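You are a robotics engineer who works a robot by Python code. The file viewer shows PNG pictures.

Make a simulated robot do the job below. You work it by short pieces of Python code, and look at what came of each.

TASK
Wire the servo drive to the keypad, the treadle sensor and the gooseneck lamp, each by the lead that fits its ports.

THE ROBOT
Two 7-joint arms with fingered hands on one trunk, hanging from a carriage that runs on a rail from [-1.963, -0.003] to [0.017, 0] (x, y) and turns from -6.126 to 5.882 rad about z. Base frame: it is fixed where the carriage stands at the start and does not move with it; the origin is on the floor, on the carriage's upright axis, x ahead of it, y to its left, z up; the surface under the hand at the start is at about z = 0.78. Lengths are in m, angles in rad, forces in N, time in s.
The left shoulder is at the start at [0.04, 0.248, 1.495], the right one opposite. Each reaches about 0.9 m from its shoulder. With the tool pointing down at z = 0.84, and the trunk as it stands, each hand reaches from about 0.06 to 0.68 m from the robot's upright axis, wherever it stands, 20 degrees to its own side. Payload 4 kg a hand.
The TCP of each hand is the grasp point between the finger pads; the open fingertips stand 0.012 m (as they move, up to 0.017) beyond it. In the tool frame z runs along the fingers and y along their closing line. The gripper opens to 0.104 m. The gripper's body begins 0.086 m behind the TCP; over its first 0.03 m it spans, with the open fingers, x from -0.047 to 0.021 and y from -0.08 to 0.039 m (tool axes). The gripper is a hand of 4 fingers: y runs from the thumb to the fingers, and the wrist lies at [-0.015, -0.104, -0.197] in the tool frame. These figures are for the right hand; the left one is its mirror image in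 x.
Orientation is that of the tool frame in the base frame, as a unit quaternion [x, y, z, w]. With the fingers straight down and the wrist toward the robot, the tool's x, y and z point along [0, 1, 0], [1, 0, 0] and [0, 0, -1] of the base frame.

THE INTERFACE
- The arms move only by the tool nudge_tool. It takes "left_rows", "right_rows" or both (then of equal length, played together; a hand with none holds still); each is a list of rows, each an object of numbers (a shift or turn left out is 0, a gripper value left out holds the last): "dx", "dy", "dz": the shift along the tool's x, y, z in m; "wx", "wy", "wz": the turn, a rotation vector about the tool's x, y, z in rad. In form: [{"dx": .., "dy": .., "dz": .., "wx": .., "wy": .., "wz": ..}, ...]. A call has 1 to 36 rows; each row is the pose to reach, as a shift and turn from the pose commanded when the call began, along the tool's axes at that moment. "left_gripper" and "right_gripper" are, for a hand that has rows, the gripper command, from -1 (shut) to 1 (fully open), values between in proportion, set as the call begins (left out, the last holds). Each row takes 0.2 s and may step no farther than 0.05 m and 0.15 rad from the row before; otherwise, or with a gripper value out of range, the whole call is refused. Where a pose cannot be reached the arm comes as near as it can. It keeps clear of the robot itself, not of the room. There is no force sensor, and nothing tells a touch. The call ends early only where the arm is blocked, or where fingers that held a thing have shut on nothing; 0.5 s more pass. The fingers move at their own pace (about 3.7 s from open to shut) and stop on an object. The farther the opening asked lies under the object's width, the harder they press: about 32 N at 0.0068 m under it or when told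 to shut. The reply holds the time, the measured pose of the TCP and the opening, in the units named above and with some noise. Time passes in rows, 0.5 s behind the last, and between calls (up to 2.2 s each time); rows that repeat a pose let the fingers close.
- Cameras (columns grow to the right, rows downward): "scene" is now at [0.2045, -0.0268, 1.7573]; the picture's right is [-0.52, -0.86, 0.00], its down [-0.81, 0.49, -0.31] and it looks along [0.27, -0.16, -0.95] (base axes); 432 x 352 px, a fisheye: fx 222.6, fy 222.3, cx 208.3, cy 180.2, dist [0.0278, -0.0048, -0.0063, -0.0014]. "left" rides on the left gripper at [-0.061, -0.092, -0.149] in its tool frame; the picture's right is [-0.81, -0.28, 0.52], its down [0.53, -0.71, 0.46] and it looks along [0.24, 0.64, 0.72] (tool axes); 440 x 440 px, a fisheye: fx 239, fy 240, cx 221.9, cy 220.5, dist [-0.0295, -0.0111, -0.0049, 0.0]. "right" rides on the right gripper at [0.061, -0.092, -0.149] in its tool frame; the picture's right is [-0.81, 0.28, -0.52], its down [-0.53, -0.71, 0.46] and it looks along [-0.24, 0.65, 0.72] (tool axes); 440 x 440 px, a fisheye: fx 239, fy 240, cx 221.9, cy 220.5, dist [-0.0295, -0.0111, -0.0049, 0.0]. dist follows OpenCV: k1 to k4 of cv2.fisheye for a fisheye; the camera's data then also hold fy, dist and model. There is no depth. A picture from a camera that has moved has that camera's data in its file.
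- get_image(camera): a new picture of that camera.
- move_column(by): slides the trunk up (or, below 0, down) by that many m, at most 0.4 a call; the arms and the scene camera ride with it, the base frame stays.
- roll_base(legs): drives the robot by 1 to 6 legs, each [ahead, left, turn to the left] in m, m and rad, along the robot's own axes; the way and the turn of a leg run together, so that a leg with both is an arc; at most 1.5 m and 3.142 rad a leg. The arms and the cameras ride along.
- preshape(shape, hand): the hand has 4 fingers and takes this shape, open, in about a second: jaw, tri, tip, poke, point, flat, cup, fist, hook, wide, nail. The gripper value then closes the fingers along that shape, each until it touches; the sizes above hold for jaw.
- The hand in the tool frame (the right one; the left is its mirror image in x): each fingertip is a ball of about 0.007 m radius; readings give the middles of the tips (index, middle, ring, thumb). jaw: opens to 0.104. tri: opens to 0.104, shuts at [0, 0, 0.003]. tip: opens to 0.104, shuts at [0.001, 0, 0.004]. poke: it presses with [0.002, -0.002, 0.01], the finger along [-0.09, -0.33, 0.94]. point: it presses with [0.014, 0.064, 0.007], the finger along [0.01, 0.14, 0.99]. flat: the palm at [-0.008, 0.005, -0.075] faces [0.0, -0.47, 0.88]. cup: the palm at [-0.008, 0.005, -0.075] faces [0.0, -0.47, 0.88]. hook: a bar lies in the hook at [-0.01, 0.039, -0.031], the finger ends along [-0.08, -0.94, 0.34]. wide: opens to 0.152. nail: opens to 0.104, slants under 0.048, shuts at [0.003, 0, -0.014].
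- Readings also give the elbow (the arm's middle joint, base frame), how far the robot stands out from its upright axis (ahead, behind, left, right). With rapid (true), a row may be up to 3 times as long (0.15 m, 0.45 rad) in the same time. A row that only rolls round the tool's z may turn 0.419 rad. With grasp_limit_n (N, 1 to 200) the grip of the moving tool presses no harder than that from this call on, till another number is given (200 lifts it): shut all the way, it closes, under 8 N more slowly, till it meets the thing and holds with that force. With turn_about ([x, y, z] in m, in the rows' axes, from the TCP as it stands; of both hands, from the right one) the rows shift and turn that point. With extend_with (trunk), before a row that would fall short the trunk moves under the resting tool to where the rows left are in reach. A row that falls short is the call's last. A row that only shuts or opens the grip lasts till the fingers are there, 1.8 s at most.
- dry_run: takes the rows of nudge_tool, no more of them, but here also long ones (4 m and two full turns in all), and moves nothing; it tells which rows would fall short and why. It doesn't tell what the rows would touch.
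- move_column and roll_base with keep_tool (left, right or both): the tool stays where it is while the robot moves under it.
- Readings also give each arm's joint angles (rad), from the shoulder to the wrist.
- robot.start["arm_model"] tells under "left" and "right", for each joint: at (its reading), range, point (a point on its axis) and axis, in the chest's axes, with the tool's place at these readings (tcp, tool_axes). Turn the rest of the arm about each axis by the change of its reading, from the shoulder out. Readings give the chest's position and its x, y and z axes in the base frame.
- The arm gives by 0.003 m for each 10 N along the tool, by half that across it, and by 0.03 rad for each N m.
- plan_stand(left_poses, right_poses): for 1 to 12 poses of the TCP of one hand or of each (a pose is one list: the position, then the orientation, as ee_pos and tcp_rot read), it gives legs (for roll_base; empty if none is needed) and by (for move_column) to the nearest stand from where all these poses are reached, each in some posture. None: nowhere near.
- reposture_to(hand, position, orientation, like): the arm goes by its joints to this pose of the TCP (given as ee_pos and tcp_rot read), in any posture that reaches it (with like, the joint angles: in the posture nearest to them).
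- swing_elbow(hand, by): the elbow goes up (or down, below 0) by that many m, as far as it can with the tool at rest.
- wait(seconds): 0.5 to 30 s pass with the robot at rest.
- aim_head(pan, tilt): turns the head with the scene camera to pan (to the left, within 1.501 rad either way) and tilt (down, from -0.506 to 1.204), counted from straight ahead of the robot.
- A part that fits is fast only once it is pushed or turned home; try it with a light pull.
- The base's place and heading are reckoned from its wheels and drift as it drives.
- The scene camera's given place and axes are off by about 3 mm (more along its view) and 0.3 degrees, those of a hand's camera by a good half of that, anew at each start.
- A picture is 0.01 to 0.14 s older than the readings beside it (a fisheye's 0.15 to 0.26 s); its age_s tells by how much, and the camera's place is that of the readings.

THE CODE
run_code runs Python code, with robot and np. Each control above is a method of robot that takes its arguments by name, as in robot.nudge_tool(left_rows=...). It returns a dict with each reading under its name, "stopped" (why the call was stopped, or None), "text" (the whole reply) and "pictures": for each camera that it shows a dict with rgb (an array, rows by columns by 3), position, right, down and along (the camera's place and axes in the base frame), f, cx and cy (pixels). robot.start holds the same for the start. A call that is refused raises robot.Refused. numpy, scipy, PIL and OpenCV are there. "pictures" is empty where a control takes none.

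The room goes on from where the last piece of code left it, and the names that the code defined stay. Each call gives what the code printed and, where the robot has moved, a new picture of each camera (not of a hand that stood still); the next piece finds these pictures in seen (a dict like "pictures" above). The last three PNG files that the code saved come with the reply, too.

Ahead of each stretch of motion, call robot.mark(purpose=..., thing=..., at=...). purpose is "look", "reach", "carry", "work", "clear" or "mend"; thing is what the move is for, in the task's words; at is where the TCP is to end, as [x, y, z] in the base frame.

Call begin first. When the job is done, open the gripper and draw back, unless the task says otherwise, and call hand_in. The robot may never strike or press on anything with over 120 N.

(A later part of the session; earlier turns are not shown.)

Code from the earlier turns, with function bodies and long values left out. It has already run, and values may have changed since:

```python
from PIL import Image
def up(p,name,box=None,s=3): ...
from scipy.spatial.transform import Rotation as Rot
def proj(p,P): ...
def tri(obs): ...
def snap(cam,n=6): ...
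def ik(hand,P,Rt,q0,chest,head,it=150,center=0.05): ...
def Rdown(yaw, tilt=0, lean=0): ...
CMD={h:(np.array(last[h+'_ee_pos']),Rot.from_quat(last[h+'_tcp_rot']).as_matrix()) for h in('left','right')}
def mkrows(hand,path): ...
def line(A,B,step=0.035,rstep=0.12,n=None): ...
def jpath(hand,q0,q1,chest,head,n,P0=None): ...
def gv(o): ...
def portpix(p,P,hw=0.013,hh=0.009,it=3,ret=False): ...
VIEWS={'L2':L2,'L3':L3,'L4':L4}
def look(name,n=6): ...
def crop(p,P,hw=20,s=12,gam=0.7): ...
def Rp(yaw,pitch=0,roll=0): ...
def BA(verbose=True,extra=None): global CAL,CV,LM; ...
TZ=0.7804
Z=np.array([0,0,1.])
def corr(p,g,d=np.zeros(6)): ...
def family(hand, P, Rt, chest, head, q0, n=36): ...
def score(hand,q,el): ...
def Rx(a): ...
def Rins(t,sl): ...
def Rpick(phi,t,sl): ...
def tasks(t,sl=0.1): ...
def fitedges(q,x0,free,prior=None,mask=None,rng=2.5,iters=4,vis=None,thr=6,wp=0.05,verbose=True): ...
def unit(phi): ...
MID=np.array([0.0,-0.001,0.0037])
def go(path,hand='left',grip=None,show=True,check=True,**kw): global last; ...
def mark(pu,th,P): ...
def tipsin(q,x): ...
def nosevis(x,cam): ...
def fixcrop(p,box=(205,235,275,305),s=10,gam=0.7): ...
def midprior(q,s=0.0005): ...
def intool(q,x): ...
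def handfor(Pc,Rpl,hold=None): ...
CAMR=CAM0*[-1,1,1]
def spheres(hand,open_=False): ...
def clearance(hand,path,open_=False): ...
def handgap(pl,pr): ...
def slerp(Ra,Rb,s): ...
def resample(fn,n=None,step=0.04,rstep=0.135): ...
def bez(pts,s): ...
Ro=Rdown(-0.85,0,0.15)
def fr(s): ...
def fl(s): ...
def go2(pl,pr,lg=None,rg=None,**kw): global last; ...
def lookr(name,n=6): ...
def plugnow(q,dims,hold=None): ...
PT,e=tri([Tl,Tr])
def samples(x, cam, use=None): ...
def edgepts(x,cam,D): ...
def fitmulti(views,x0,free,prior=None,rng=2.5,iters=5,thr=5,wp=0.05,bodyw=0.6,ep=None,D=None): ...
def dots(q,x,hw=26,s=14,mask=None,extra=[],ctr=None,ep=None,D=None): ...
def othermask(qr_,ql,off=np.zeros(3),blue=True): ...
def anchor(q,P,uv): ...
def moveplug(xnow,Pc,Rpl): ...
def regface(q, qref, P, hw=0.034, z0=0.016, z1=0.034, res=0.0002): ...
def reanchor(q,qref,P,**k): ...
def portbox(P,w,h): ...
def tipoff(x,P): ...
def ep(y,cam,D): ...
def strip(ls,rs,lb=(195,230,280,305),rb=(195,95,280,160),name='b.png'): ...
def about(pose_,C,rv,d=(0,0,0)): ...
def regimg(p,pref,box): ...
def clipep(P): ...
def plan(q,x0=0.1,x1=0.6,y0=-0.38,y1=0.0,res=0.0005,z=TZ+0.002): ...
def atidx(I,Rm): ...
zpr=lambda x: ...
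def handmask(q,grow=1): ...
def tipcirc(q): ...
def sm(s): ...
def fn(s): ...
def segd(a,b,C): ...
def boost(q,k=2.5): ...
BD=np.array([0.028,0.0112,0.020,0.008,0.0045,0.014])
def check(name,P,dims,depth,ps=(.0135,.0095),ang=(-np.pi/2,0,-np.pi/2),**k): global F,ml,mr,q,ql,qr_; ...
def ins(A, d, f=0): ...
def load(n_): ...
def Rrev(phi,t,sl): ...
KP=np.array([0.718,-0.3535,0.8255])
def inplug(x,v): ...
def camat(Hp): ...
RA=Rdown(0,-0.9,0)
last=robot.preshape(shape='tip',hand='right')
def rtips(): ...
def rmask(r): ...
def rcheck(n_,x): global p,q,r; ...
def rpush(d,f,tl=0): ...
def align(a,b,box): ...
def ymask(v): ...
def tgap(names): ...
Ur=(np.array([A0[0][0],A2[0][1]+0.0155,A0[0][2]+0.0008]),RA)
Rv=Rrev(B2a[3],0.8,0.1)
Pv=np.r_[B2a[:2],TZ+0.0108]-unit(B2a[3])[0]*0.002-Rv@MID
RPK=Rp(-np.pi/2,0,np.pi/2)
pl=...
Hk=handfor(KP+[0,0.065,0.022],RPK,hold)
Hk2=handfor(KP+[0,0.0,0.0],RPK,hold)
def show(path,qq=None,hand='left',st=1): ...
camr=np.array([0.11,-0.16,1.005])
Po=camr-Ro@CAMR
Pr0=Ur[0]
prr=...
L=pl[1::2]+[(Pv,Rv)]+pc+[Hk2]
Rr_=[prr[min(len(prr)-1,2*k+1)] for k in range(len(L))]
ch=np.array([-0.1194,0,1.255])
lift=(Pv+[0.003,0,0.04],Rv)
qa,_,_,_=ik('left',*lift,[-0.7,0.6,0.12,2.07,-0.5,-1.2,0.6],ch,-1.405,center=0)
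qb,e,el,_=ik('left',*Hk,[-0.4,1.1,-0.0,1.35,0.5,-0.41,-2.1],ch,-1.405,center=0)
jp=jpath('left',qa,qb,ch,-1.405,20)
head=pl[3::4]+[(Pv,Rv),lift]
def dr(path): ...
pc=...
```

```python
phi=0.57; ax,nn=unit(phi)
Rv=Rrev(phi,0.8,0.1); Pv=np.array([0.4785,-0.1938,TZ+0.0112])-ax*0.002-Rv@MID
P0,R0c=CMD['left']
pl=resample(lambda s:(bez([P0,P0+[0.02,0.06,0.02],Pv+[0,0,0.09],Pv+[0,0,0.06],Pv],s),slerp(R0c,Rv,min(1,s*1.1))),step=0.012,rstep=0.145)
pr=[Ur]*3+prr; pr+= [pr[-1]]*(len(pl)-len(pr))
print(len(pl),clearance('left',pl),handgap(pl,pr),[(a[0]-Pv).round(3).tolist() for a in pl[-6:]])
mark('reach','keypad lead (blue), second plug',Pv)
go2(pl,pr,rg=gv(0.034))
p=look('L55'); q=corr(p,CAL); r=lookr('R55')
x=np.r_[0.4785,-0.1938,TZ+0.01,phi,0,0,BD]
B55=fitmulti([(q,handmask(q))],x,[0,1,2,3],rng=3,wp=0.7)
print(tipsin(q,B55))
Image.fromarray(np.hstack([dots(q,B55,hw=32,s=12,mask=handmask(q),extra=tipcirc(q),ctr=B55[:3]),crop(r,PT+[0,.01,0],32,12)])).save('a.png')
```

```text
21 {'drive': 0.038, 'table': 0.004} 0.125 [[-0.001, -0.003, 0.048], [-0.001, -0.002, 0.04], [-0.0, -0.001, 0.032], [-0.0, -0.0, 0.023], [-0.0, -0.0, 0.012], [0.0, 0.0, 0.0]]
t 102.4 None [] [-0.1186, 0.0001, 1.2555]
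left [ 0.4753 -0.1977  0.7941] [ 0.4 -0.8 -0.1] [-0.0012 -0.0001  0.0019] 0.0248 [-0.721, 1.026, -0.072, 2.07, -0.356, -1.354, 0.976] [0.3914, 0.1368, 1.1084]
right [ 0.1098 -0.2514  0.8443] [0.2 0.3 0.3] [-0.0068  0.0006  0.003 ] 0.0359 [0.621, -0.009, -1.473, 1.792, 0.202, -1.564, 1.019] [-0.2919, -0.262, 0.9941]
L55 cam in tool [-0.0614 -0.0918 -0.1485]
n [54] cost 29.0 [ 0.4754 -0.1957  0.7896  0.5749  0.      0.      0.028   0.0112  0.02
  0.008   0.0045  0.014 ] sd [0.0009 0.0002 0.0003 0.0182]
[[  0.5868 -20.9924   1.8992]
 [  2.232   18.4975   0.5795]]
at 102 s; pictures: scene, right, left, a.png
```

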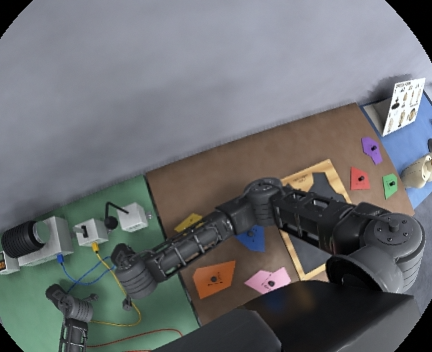

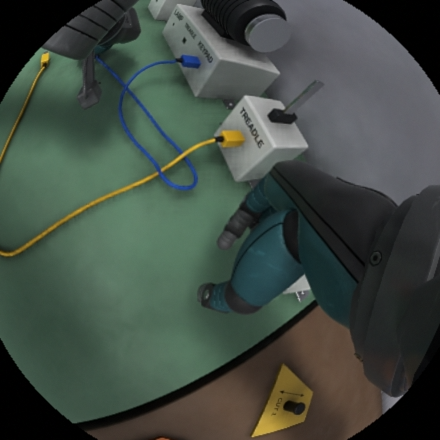

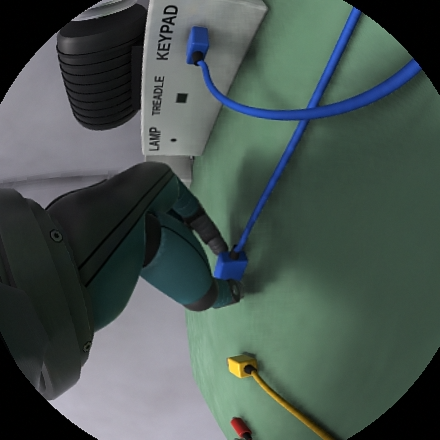

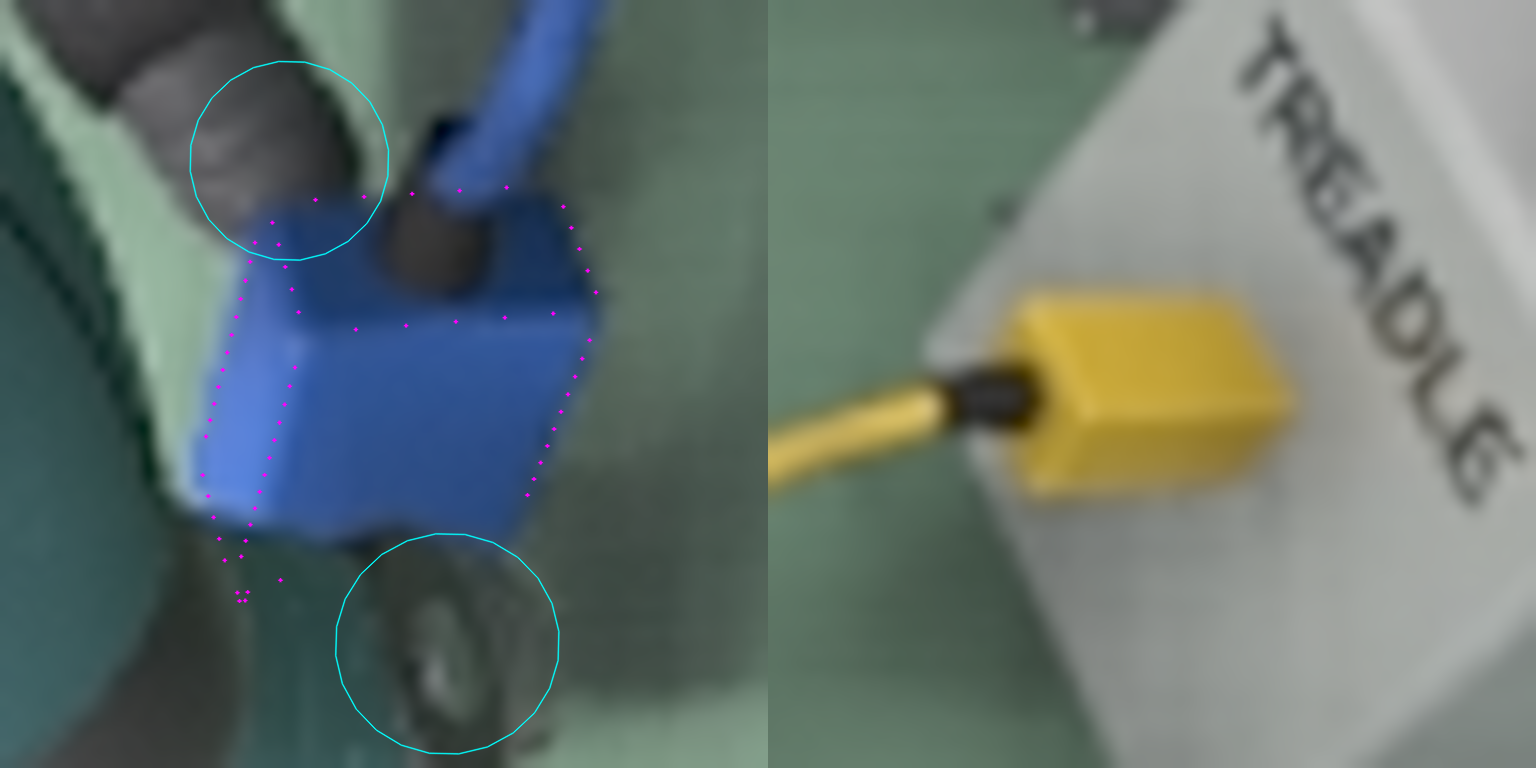

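```python
hold=(Rv.T@(np.array([0.477,-0.195,TZ+0.01])-Pv),Rv.T@Rp(phi))
Hk=handfor(KP+[0,0.065,0.022],RPK,hold); Hk2=handfor(KP+[0,0.0,0.0],RPK,hold)
lift=(Pv+[0.003,0,0.04],Rv); head=[lift]
def dr(path): 
    t=robot.dry_run(left_rows=mkrows('left',head+path))['text'].split('\n')[0]; i=t.find('(row'); print(len(path)+1,t[:40] if i<0 else t[i-8:i+100]); return i<0
good=[]
for rv in([0,0,0],[0,0,-0.35],[0,0,-0.7],[-0.35,0,0],[0,-0.35,0],[-0.3,-0.3,-0.3],[0,0.3,-0.6]):
  for dy,dz in((0,0),(-0.06,0.0),(0.06,0.05)):
    pc=resample(lambda s:(bez([lift[0],lift[0]+[0.05,dy,0.03+dz],Hk[0]+[-0.03,0.05+dy,0.02+dz],Hk[0]],s),Rot.from_rotvec(np.array(rv)*4*s*(1-s)).as_matrix()@slerp(Rv,Hk[1],s)),step=0.03,rstep=0.14); print(rv,dy,dz,end=' ')
    if dr(pc+[Hk2]): good.append((rv,dy,dz,pc))
```

```text
[0, 0, 0] 0 0 20 every row is in reach
[0, 0, 0] -0.06 0.0 20 every row is in reach
[0, 0, 0] 0.06 0.05 20 every row is in reach
[0, 0, -0.35] 0 0 21 every row is in reach
[0, 0, -0.35] -0.06 0.0 21 every row is in reach
[0, 0, -0.35] 0.06 0.05 21 every row is in reach
[0, 0, -0.7] 0 0 22 every row is in reach
[0, 0, -0.7] -0.06 0.0 22 every row is in reach
[0, 0, -0.7] 0.06 0.05 22 every row is in reach
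[-0.35, 0, 0] 0 0 21 every row is in reach
[-0.35, 0, 0] -0.06 0.0 21 every row is in reach
[-0.35, 0, 0] 0.06 0.05 21 every row is in reach
[0, -0.35, 0] 0 0 21 every row is in reach
[0, -0.35, 0] -0.06 0.0 21 every row is in reach
[0, -0.35, 0] 0.06 0.05 21 every row is in reach
[-0.3, -0.3, -0.3] 0 0 22 every row is in reach
[-0.3, -0.3, -0.3] -0.06 0.0 22 every row is in reach
[-0.3, -0.3, -0.3] 0.06 0.05 22 every row is in reach
[0, 0.3, -0.6] 0 0 23 every row is in reach
[0, 0.3, -0.6] -0.06 0.0 23 every row is in reach
[0, 0.3, -0.6] 0.06 0.05 23 every row is in reach
at 102 s; pictures: scene
```

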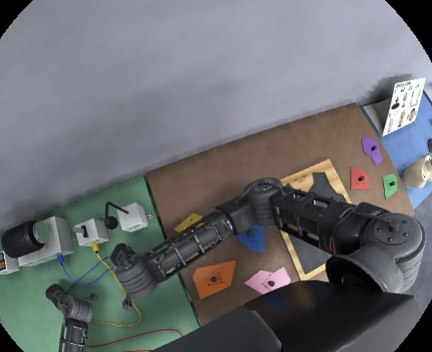

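```python
Pv2=Pv+nn*0.001-ax*0.001-Z*0.0005
go([(Pv2,Rv)]*3,grip=-1,grasp_limit_n=8)
p=look('L56'); q=corr(p,CAL)
B56=fitmulti([(q,handmask(q))],B55,[0,1,2,3],rng=3,wp=0.7)
B56=fitmulti([(q,handmask(q))],B56,list(range(6)),rng=2,wp=0.7)
print(tipsin(q,B56)); print(intool(q,B56))
Image.fromarray(np.hstack([dots(q,B56,hw=32,s=12,mask=handmask(q),extra=tipcirc(q),ctr=B55[:3]),crop(q,B55[:3],32,12)])).save('a.png')
```

```text
t 103.5 stopped None pos [ 0.4742 -0.1976  0.7942] err mm [ 0.7 -1.   0.5] rot err [-0.0012 -0.0001  0.0019] open 0.0057 
 q [-0.716, 1.038, -0.082, 2.072, -0.349, -1.361, 0.986] elbow [0.3916, 0.1333, 1.1109] chest [-0.1185, 0.0001, 1.2551] tips [-0.0007, 0.0107, 0.0042] [-0.0001, -0.0107, 0.0032]
L56 cam in tool [-0.0607 -0.0906 -0.1492]
n [44] cost 17.7 [ 0.4739 -0.196   0.7925  0.5761  0.      0.      0.028   0.0112  0.02
  0.008   0.0045  0.014 ] sd [0.0011 0.0003 0.0003 0.0225]
n [44] cost 11.2 [ 0.4721 -0.1972  0.7926  0.4948  0.0538  0.0425  0.028   0.0112  0.02
  0.008   0.0045  0.014 ] sd [0.001  0.0004 0.0003 0.0297 0.0123 0.0283]
[[  4.3286 -12.9888  -0.1144]
 [  3.9036   8.3995  -1.4113]]
(array([-0.0023, -0.0022, -0.0001]), array([[ 0.6558,  0.0866,  0.7499],
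       [ 0.003 , -0.9937,  0.1121],
       [ 0.7549, -0.0713, -0.6519]]))
at 103 s; pictures: scene, left, a.png
```

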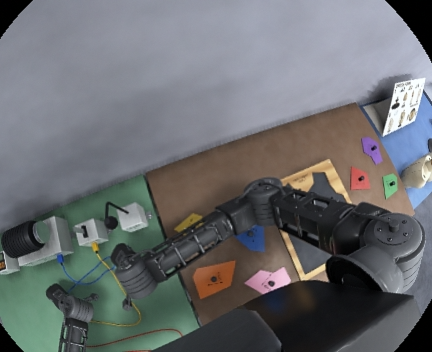

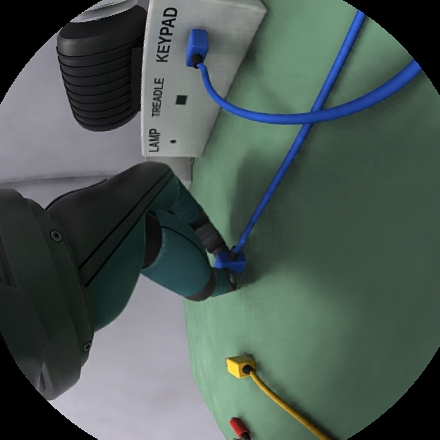

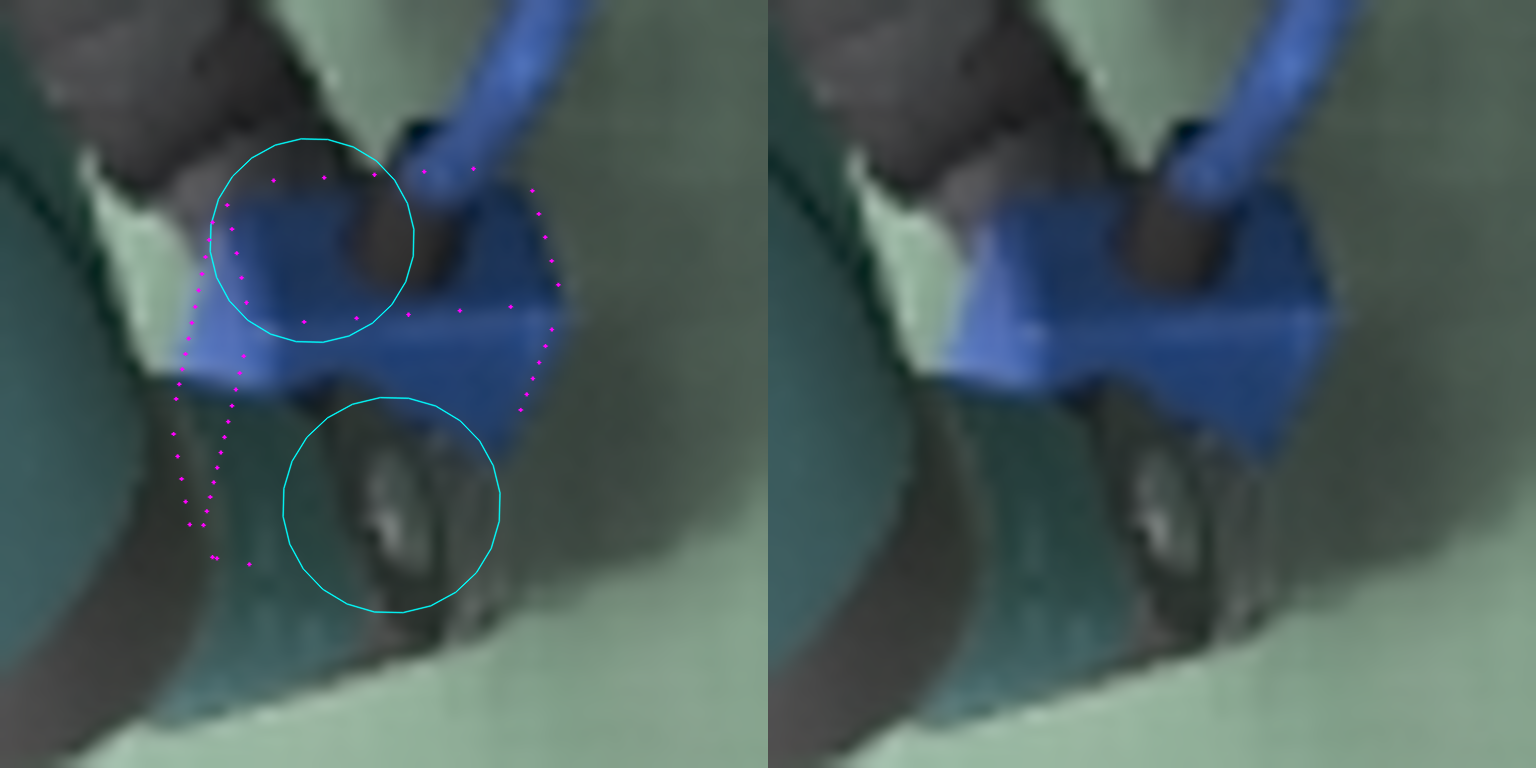

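```python
RCr=Rot.from_quat(last['right_tcp_rot']).as_matrix().T@np.array([r['right'],r['down'],r['along']]).T
def rcam(P,Rm):
    v=dict(r); Rc=Rm@RCr; v.update(position=P+Rm@CAMR,right=Rc[:,0],down=Rc[:,1],along=Rc[:,2]); return v
dT=np.array([0.4686,-0.3537,0.8257]); dL=np.array([0.5445,-0.3537,0.8257])
for yaw,tilt,lean in((-0.85,0,0.15),(-0.85,0.3,0.35),(-0.85,0.5,0.4),(-0.6,0.3,0.35),(-1.0,0.6,0.3)):
    Rr=Rdown(yaw,tilt,lean)
    for w in([0.14,-0.19,1.03],[0.14,-0.19,0.99]):
        Pr=np.array(w)-Rr@np.array([-0.015,-0.104,-0.197]); v=rcam(Pr,Rr)
        t=robot.dry_run(right_rows=mkrows('right',[(Pr,Rr)]))['text'].split('\n')[0][:90]
        print(yaw,tilt,lean,'tcp',Pr.round(3),'cam',v['position'].round(3),proj(v,np.array([KP,dL,dT])).round().tolist(),clearance('right',[(Pr,Rr)]),t)
```

```text
-0.85 0 0.15 tcp [ 0.2   -0.235  0.82 ] cam [ 0.2   -0.144  0.981] [[174.0, 3.0], [200.0, 34.0], [217.0, 57.0]] {'table': 0.027} every row is in reach
-0.85 0 0.15 tcp [ 0.2   -0.235  0.78 ] cam [ 0.2   -0.144  0.941] [[182.0, -10.0], [211.0, 16.0], [230.0, 37.0]] {'table': -0.007} every row is in reach
-0.85 0.3 0.35 tcp [ 0.217 -0.168  0.822] cam [ 0.207 -0.135  1.004] [[187.0, 2.0], [225.0, 27.0], [250.0, 47.0]] {'table': 0.027} every row is in reach
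-0.85 0.3 0.35 tcp [ 0.217 -0.168  0.782] cam [ 0.207 -0.135  0.964] [[188.0, -11.0], [229.0, 9.0], [256.0, 26.0]] {'table': -0.007} every row is in reach
-0.85 0.5 0.4 tcp [ 0.241 -0.142  0.837] cam [ 0.213 -0.138  1.02 ] [[185.0, 16.0], [229.0, 37.0], [257.0, 53.0]] {'table': 0.042} every row is in reach
-0.85 0.5 0.4 tcp [ 0.241 -0.142  0.797] cam [ 0.213 -0.138  0.98 ] [[183.0, 2.0], [229.0, 18.0], [258.0, 32.0]] {'table': 0.002} every row is in reach
-0.6 0.3 0.35 tcp [ 0.21  -0.15   0.822] cam [ 0.192 -0.12   1.004] [[254.0, 7.0], [287.0, 39.0], [306.0, 62.0]] {'table': 0.027} every row is in reach
-0.6 0.3 0.35 tcp [ 0.21  -0.15   0.782] cam [ 0.192 -0.12   0.964] [[257.0, -5.0], [293.0, 23.0], [315.0, 44.0]] {'table': -0.007} every row is in reach
-1.0 0.6 0.3 tcp [ 0.273 -0.168  0.852] cam [ 0.222 -0.152  1.029] [[148.0, 61.0], [195.0, 77.0], [225.0, 90.0]] {} every row is in reach
-1.0 0.6 0.3 tcp [ 0.273 -0.168  0.812] cam [ 0.222 -0.152  0.989] [[144.0, 47.0], [190.0, 58.0], [222.0, 69.0]] {'table': 0.018} every row is in reach
at 103 s; pictures: scene
```

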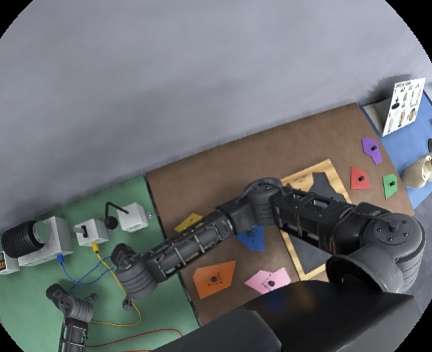

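```python
for yaw,tilt,lean in((-0.85,0.15,0.0),(-0.75,0.2,0.0),(-0.85,0.35,0.05),(-0.75,0.35,0.0)):
    Rr=Rdown(yaw,tilt,lean)
    for w in([0.14,-0.2,1.035],[0.16,-0.21,1.03]):
        Pr=np.array(w)-Rr@np.array([-0.015,-0.104,-0.197]); v=rcam(Pr,Rr)
        t=robot.dry_run(right_rows=mkrows('right',[(Pr,Rr)]))['text'].split('\n')[0][:90]
        sp=spheres('left'); Hn=handfor(KP+[0,0.027,0],RPK,hold); C=Hn[0]+sp[2:,:3]@Hn[1].T
        print(yaw,tilt,lean,'tcp',Pr.round(3),'cam',v['position'].round(3),proj(v,np.array([KP,dL,dT])).round().tolist(),clearance('right',[(Pr,Rr)]),t,'sight',round(float((segd(v['position'],KP+[0,0.02,0],C)-sp[2:,3]).min()),3))
```

```text
-0.85 0.15 0.0 tcp [ 0.242 -0.249  0.842] cam [ 0.21  -0.155  0.999] [[152.0, 53.0], [180.0, 86.0], [198.0, 109.0]] {'treadle': 0.05} every row is in reach sight 0.007
-0.85 0.15 0.0 tcp [ 0.262 -0.259  0.837] cam [ 0.23  -0.165  0.994] [[150.0, 54.0], [180.0, 89.0], [199.0, 114.0]] {'treadle': 0.039, 'lever': 0.042, 'table': 0.047} every row is in reach sight 0.007
-0.75 0.2 0.0 tcp [ 0.253 -0.231  0.845] cam [ 0.206 -0.147  1.003] [[179.0, 64.0], [207.0, 98.0], [225.0, 122.0]] {} every row is in reach sight 0.006
-0.75 0.2 0.0 tcp [ 0.273 -0.241  0.84 ] cam [ 0.226 -0.157  0.998] [[178.0, 64.0], [207.0, 101.0], [226.0, 126.0]] {'table': 0.05} every row is in reach sight 0.007
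-0.85 0.35 0.05 tcp [ 0.264 -0.217  0.85 ] cam [ 0.213 -0.15   1.015] [[165.0, 71.0], [200.0, 101.0], [222.0, 123.0]] {} every row is in reach sight 0.008
-0.85 0.35 0.05 tcp [ 0.284 -0.227  0.845] cam [ 0.233 -0.16   1.01 ] [[164.0, 72.0], [200.0, 105.0], [224.0, 128.0]] {} every row is in reach sight 0.008
-0.75 0.35 0.0 tcp [ 0.272 -0.211  0.855] cam [ 0.209 -0.144  1.016] [[187.0, 83.0], [220.0, 115.0], [241.0, 138.0]] {} every row is in reach sight 0.007
-0.75 0.35 0.0 tcp [ 0.292 -0.221  0.85 ] cam [ 0.229 -0.154  1.011] [[186.0, 84.0], [220.0, 118.0], [242.0, 143.0]] {} every row is in reach sight 0.008
at 103 s; pictures: scene
```

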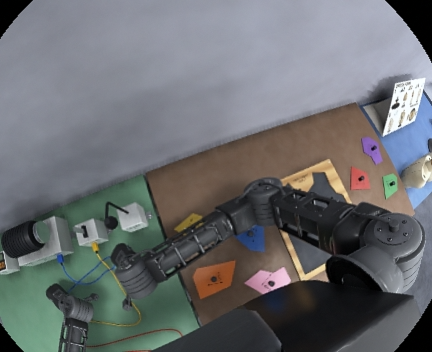

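```python
x=B56.copy(); x[:3]=[0.4755,-0.1962,0.7922]; x[3]=0.54
HOLD=intool(q,x)
Hk=handfor(KP+[0,0.07,0.022],RPK)
P0=CMD['left'][0]
pc=resample(lambda s:(bez([P0,P0+[0,0,0.06],P0+[0.07,0.01,0.06],Hk[0]+[-0.03,0.08,0.015],Hk[0]],s),slerp(Rv,Hk[1],np.clip((s-0.06)/0.92,0,1))),step=0.022,rstep=0.14)
print(len(pc),clearance('left',pc),robot.dry_run(left_rows=mkrows('left',pc))['text'][:60])
mark('carry','keypad lead (blue), second plug, to the keypad',Hk[0])
k1=len(pc)*11//20
go(pc[:k1],grip=-1,grasp_limit_n=14)
p=look('L57'); q=corr(p,CAL); r=lookr('R57'); s=snap('scene',3)
x=plugnow(q,BD)
Image.fromarray(np.hstack([dots(q,x,hw=32,s=12,mask=handmask(q),ctr=x[:3]),fixcrop(s,(0,224,192,352),6)])).save('a.png')
up(r,'b.png',box=(0,0,330,280),s=3)
```

```text
19 {'table': 0.02} every row is in reach
left fingertips at the last pose, as n
t 106.0 stopped None pos [ 0.5811 -0.2041  0.8544] err mm [ 0.3 -2.7  1.8] rot err [ 0.0037 -0.004  -0.0028] open 0.0066 
 q [-1.164, 1.049, 0.419, 1.998, -0.44, -0.777, -0.134] elbow [0.395, 0.1755, 1.1684] chest [-0.1185, 0.0001, 1.2553] tips [-0.0048, 0.0098, 0.0038] [-0.0002, -0.0103, 0.0033]
L57 cam in tool [-0.062  -0.0916 -0.1505]
at 107 s; pictures: scene, left, a.png, b.png
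```

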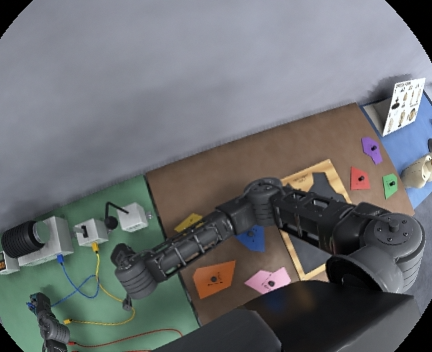

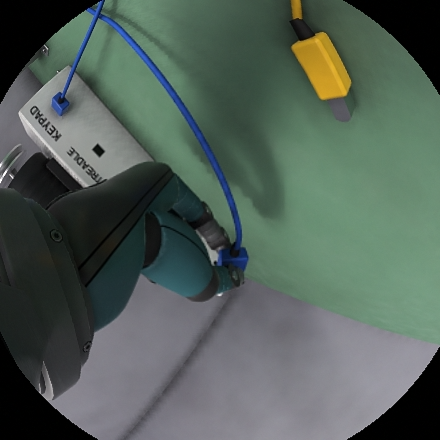

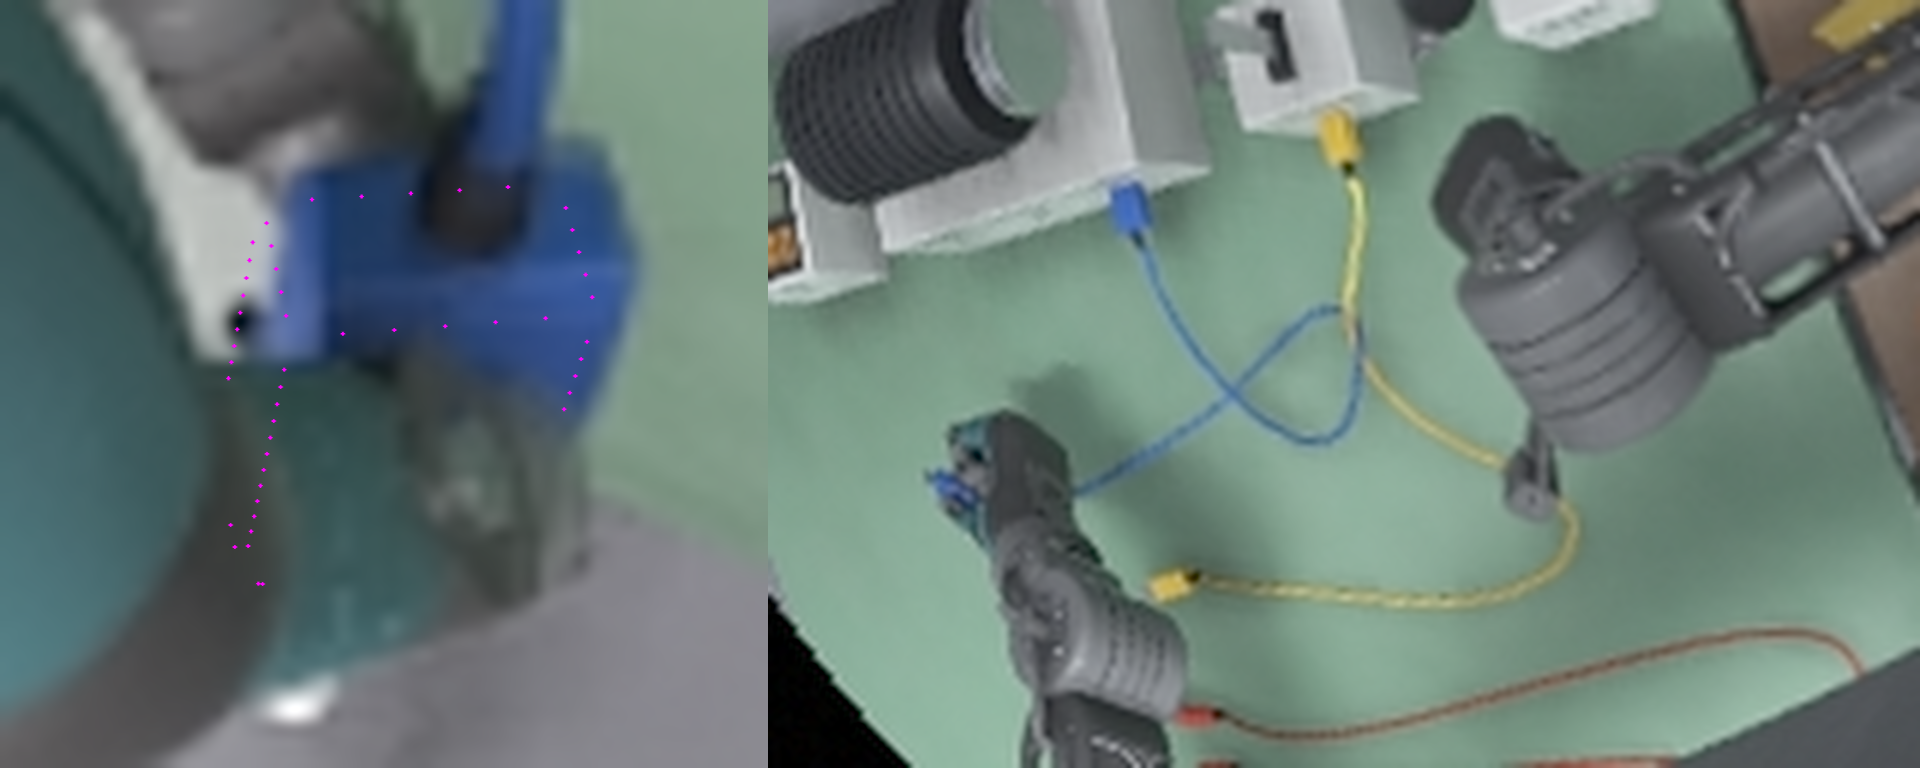

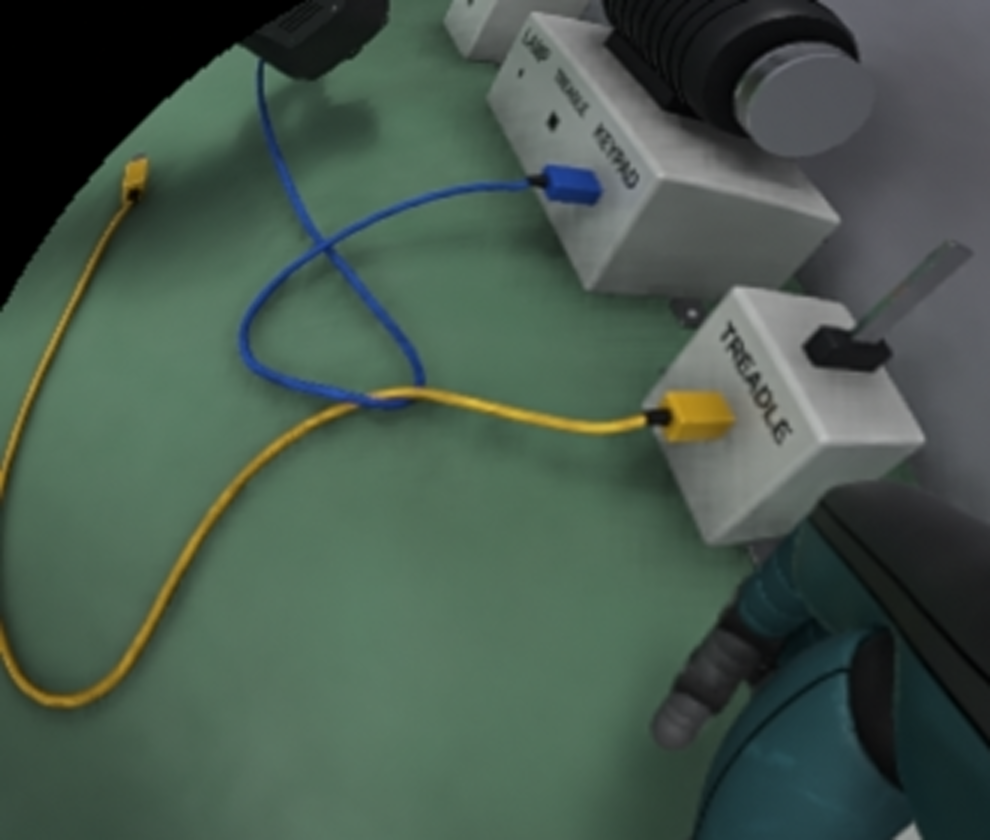

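```python
def fitrev(q,x,**k):
    m=handmask(q); 
    C=proj(q,q['T']+q['Rt']@q['tips'][3]); m[int(C[1])-10:,:int(C[0])+2]=1
    X=fitmulti([(q,m)],x,[0,1,2],rng=3,wp=0.7,**k)
    X=fitmulti([(q,m)],X,list(range(6)),rng=2,wp=0.5,iters=7,**k); return X,m
x=plugnow(q,BD); x[:3]+=q['right']*0.0028-q['down']*0.0022
B57,m=fitrev(q,x); print(tipsin(q,B57),intool(q,B57))
q56=corr(VIEWS['L56'],CAL); B56,m56=fitrev(q56,plugnow(q56,BD)); print(tipsin(q56,B56),intool(q56,B56))
Image.fromarray(np.hstack([dots(q56,B56,hw=40,s=10,mask=m56,extra=tipcirc(q56),ctr=q56['T']),dots(q,B57,hw=40,s=10,mask=m,extra=tipcirc(q),ctr=q['T'])])).save('a.png')
Image.fromarray(np.hstack([fixcrop(VIEWS[n_],(170,190,270,310),7,0.55) for n_ in('L56','L57')])).save('b.png')
print(robot.dry_run(left_rows=mkrows('left',pc[k1:]))['text'][:200])
```

```text
n [39] cost 14.1 [ 0.5805 -0.1997  0.8508 -0.5525 -0.438   0.8277  0.028   0.0112  0.02
  0.008   0.0045  0.014 ] sd [0.0007 0.0006 0.0002]
n [37] cost 9.1 [ 0.5792 -0.1982  0.8518 -0.5362 -0.5014  0.8194  0.028   0.0112  0.02
  0.008   0.0045  0.014 ] sd [0.0008 0.0008 0.0005 0.0188 0.0324 0.0218]
[[  2.5253 -13.0247  -1.7743]
 [  7.2049   7.0097  -0.3105]] (array([-0.005 , -0.0027, -0.0011]), array([[ 0.6836,  0.0166,  0.7296],
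       [-0.0944, -0.9893,  0.1109],
       [ 0.7237, -0.1447, -0.6748]]))
n [31] cost 11.3 [ 0.4725 -0.1967  0.7925  0.54    0.0538  0.0425  0.028   0.0112  0.02
  0.008   0.0045  0.014 ] sd [0.001  0.0002 0.0003]
n [31] cost 6.4 [ 0.4702 -0.1967  0.7933  0.5206  0.052   0.0308  0.028   0.0112  0.02
  0.008   0.0045  0.014 ] sd [0.0012 0.0006 0.0004 0.0434 0.0219 0.0384]
[[  5.4133 -14.4807  -0.845 ]
 [  5.5401   6.9265  -1.8622]] (array([-0.0028, -0.0035, -0.0016]), array([[ 0.6583,  0.0598,  0.7503],
       [-0.0226, -0.9948,  0.0991],
       [ 0.7524, -0.0822, -0.6536]]))
every row is in reach
left fingertips at the last pose, as now bent (base frame): [[0.722, -0.282, 0.836], [0.673, -0.244, 0.856], [0.655, -0.251, 0.86], [0.723, -0.283, 0.857]]
at 107 s; pictures: scene, a.png, b.png
```

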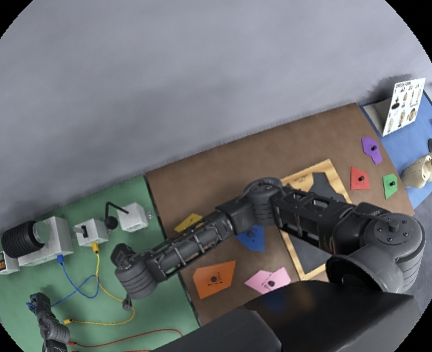

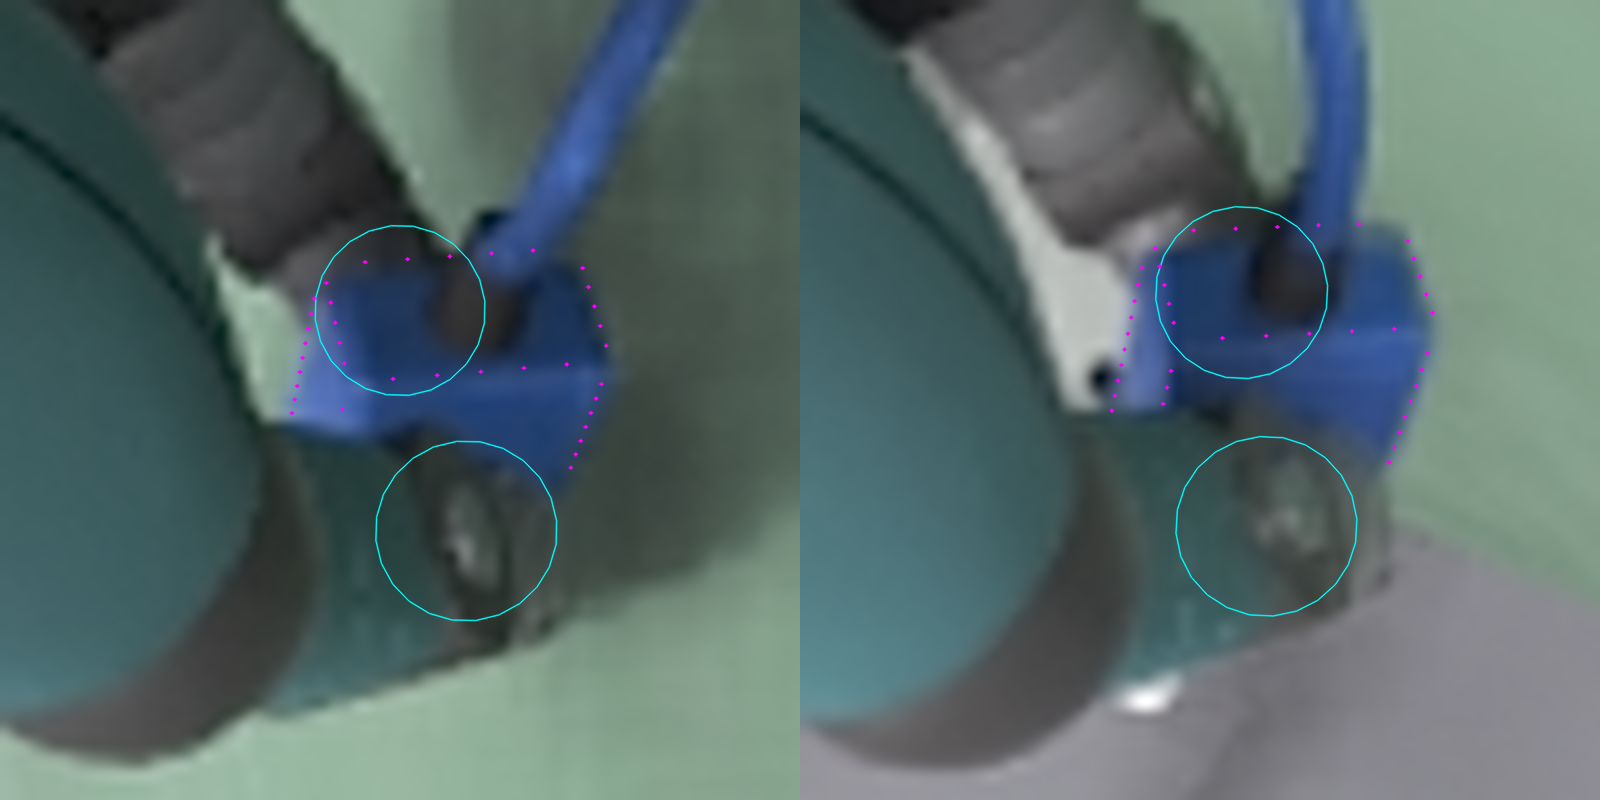

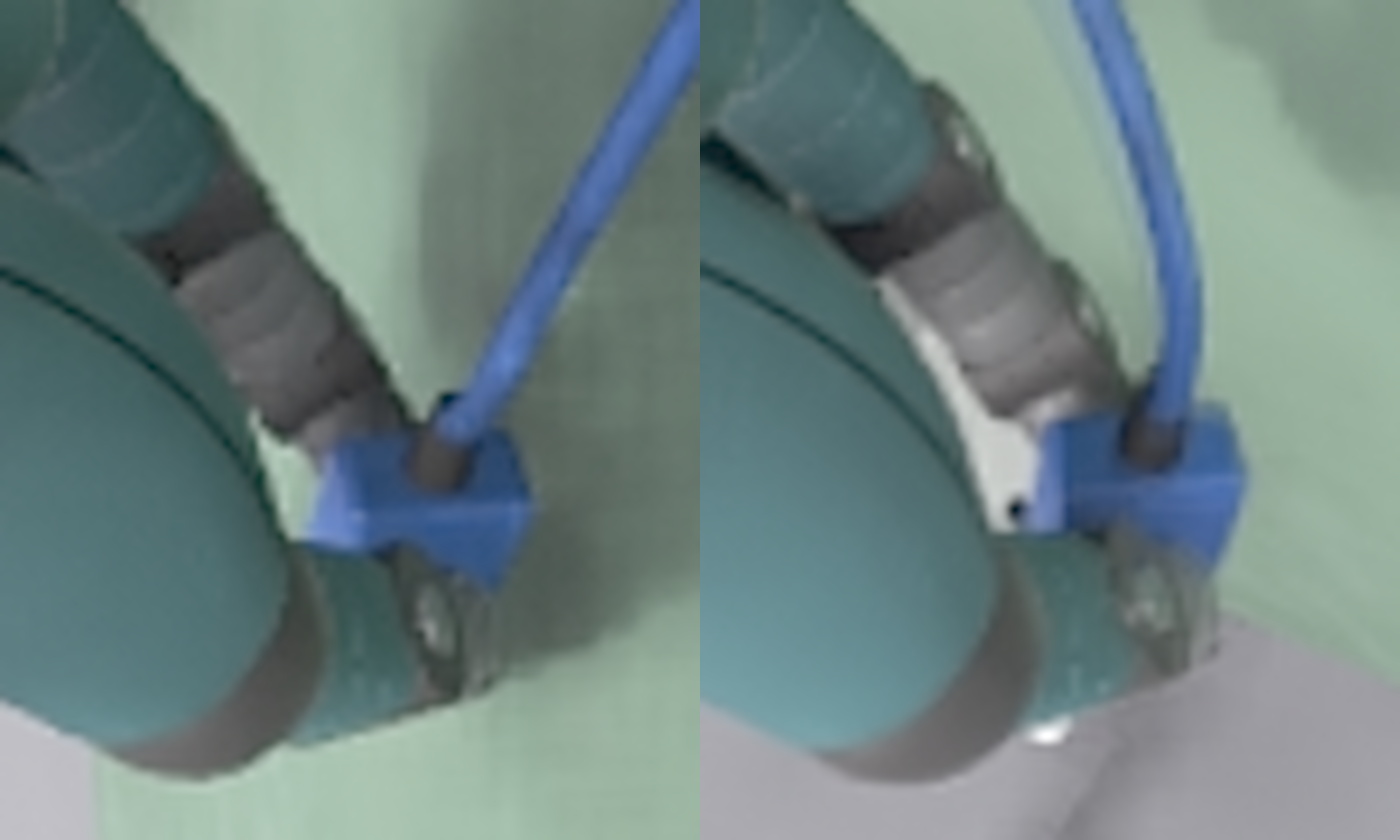

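```python
HOLD=(np.array([-0.0038,-0.001,0.0015]),intool(q,B57)[1])
Hk=handfor(KP+[0,0.067,0.004],RPK)
v=camat(Hk); print(proj(v,KP),clearance('left',[Hk]))
P0,R0c=CMD['left']
pl=resample(lambda s:(bez([P0,P0+[0.07,-0.005,0.003],Hk[0]+[-0.01,0.05,0.015],Hk[0]],s),slerp(R0c,Hk[1],s)),step=0.015,rstep=0.12)
Ro2=Rdown(-0.85,0.25,0.03); Po2=np.array([0.16,-0.22,1.04])-Ro2@np.array([-0.015,-0.104,-0.197])
pr=line(CMD['right'],(Po2,Ro2),n=len(pl))
print(len(pl),clearance('left',pl),clearance('right',pr),handgap(pl,pr))
mark('carry','keypad lead (blue), second plug, to the keypad',Hk[0])
go2(pl,pr)
p=look('L58',10); q=corr(p,CAL); r=lookr('R58',10); s=snap('scene',3)
x=plugnow(q,BD); print(last['left_fingertips'])
Image.fromarray(np.hstack([dots(q,x,hw=48,s=8,mask=handmask(q),ctr=x[:3]+[0,-0.025,0],extra=portbox(KP,.0155,.006)),dots(r,x,hw=24,s=16,ctr=x[:3]+[0,-0.025,0],extra=portbox(KP,.0155,.006))])).save('a.png')
up(r,'b.png',box=(0,0,330,280),s=3)
```

```text
[217.5816 302.8435] {'table': 0.013}
12 {'table': 0.013} {'lamp': 0.047, 'neck': 0.049, 'head': 0.037, 'treadle': 0.044, 'lever': 0.043} 0.235
t 110.3 None [] [-0.1185, -0.0, 1.2554]
left [ 0.717  -0.2892  0.8305] [ 2.9 -1.3  1.7] [ 0.0072  0.0005 -0.0013] 0.0062 [-0.469, 1.497, -0.333, 1.363, 0.215, -0.215, -1.428] [0.4532, 0.0449, 1.2129]
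right [ 0.2722 -0.2512  0.8491] [-0.2  0.9 -0.7] [-0.0019  0.0001 -0.0003] 0.0359 [0.757, -0.33, -1.534, 1.295, 0.297, -1.141, 1.203] [-0.1906, -0.2585, 1.0392]
L58 cam in tool [-0.0608 -0.0893 -0.1495]
[[-0.0048, 0.0098, 0.0038], [0.0076, -0.0022, -0.0593], [0.0256, -0.0038, -0.0662], [0.0028, -0.0086, 0.0021]]
at 122 s; pictures: scene, right, left, a.png, b.png
```

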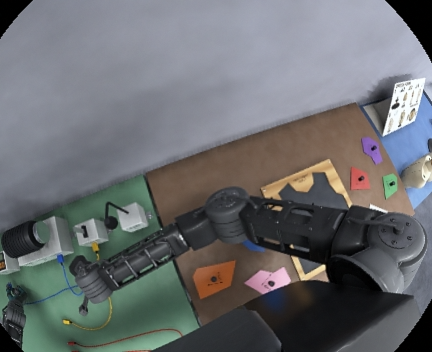

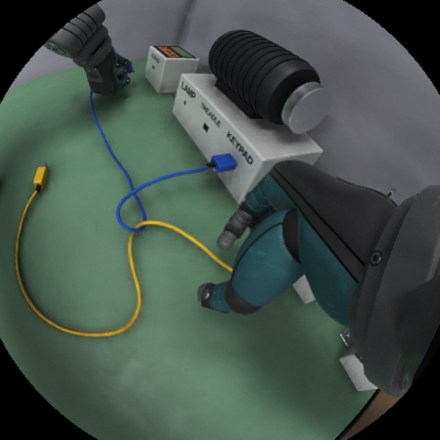

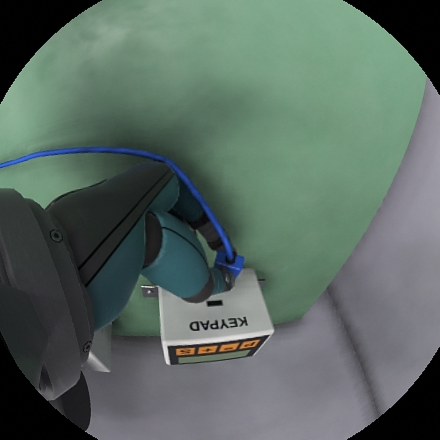

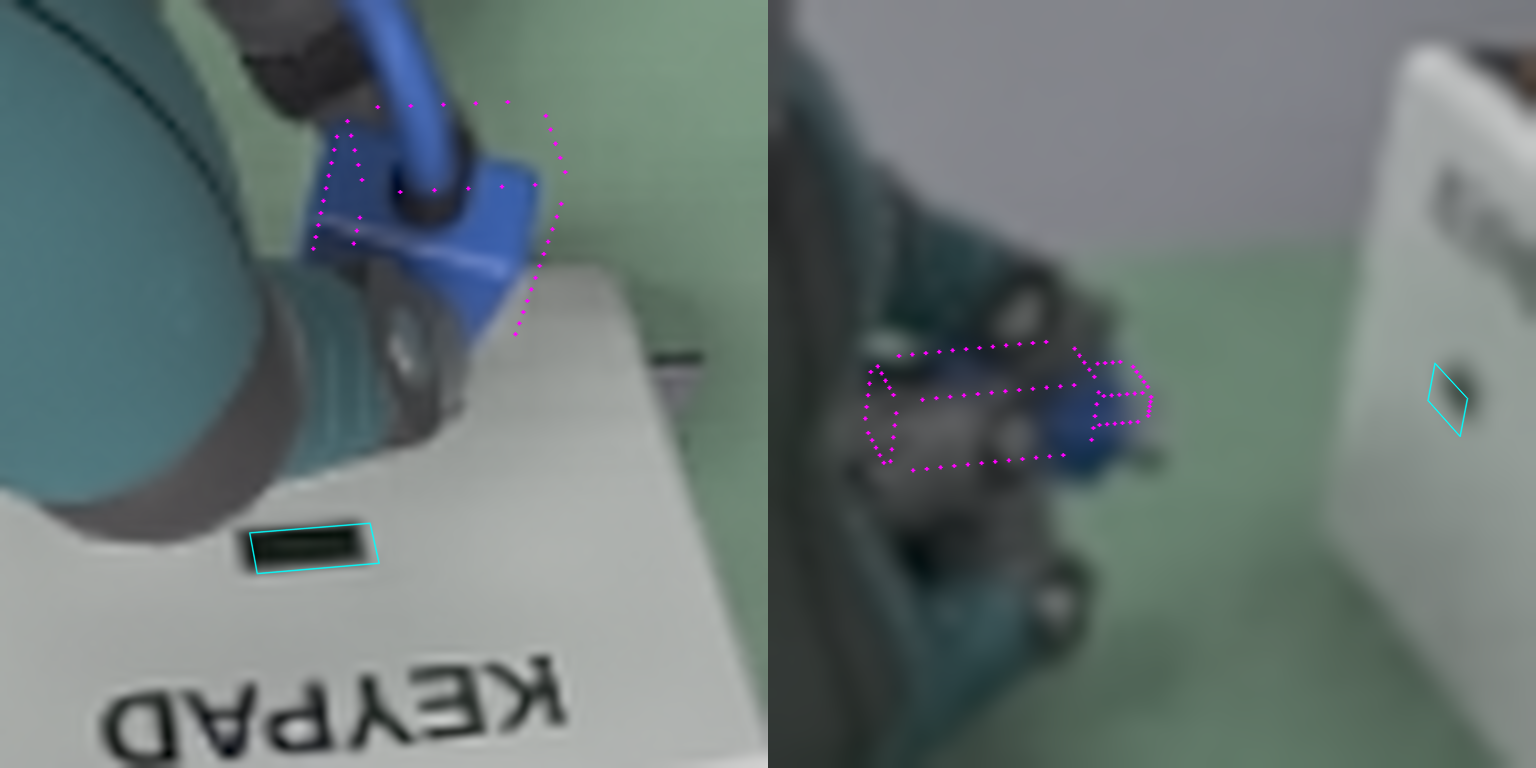

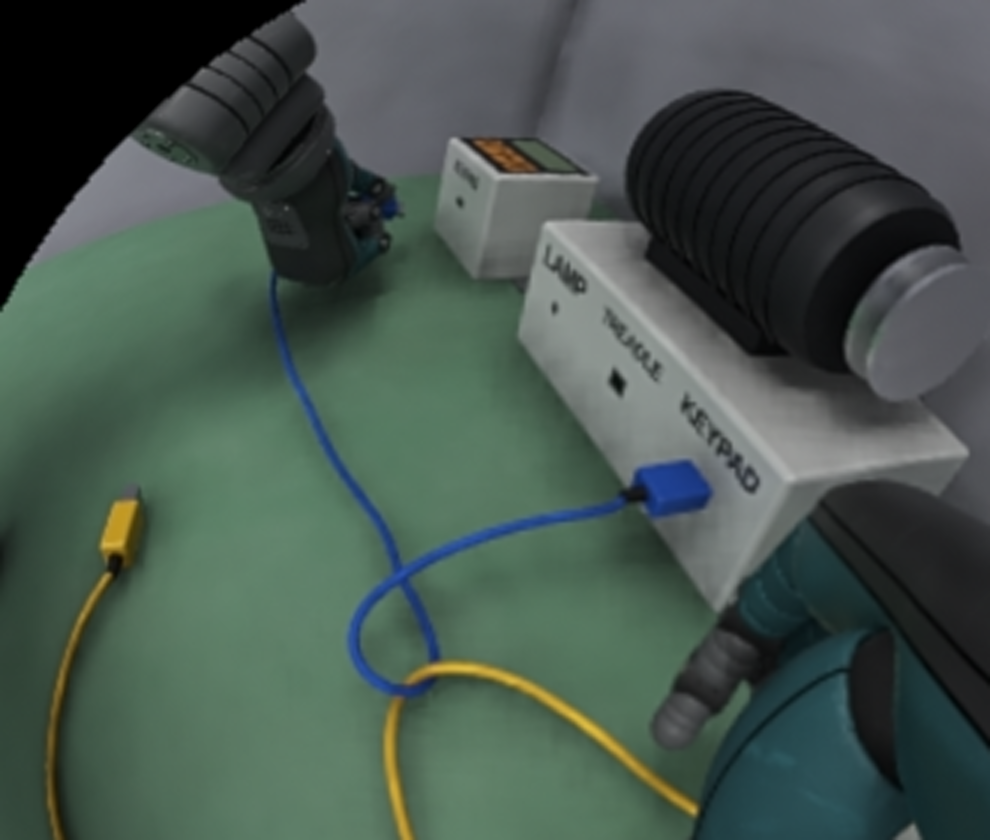

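```python
p=look('L58b',10); q=corr(p,CAL); r=lookr('R58b',10)
ol=portpix(q,KP,hw=0.012,hh=0.006); orr=portpix(r,KP+[0,0,0.002]); PKP,res=tri([ol,orr]); print(PKP,res,portpix(q,KP,hw=0.012,hh=0.006,ret=True))
def rotplug(x,rv,d=np.zeros(3)): return np.r_[x[:3]+d,Rot.from_matrix(Rot.from_rotvec(rv).as_matrix()@Rp(*x[3:6])).as_euler('ZYX'),x[6:]]
x=rotplug(plugnow(q,BD),q['Rt'][:,2]*0.42,-q['right']*0.0025+q['down']*0.001)
im0=dots(q,x,hw=30,s=8,ctr=q['T'])
B58,m=fitrev(q,x); print(tipsin(q,B58),intool(q,B58))
Image.fromarray(np.hstack([im0,dots(q,B58,hw=30,s=8,mask=m,extra=tipcirc(q),ctr=q['T']),dots(r,B58,hw=15,s=16,ctr=q['T'])])).save('a.png')
Image.fromarray(np.hstack([fixcrop(VIEWS[n_],(180,200,260,310),7,0.55) for n_ in('L57','L58','L58b')])).save('b.png')
```

```text
L58b cam in tool [-0.0608 -0.0893 -0.1495]
[ 0.7157 -0.3538  0.8261] [array([0.4, 1.4]), array([-0.4,  0.6])] (array([ 0.7156, -0.3535,  0.8246]), (np.float64(0.015600000000000001), np.float64(0.0064)))
n [25] cost 8.8 [ 0.7171 -0.2895  0.8294 -1.5906  0.2945  1.8723  0.028   0.0112  0.02
  0.008   0.0045  0.014 ] sd [0.0003 0.0008 0.0007]
n [37] cost 13.9 [ 0.7162 -0.2848  0.8322 -1.464   0.364   1.9591  0.028   0.0112  0.02
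  0.008   0.0045  0.014 ] sd [0.0003 0.0008 0.0008 0.0113 0.0335 0.0078]
[[  7.7733 -12.8079   0.1144]
 [  6.1076   6.9523  -2.3287]] (array([-0.0026, -0.0031, -0.0035]), array([[ 0.5563,  0.5124,  0.6542],
       [ 0.247 , -0.8536,  0.4586],
       [ 0.7934, -0.0935, -0.6014]]))
at 134 s; pictures: a.png, b.png
```

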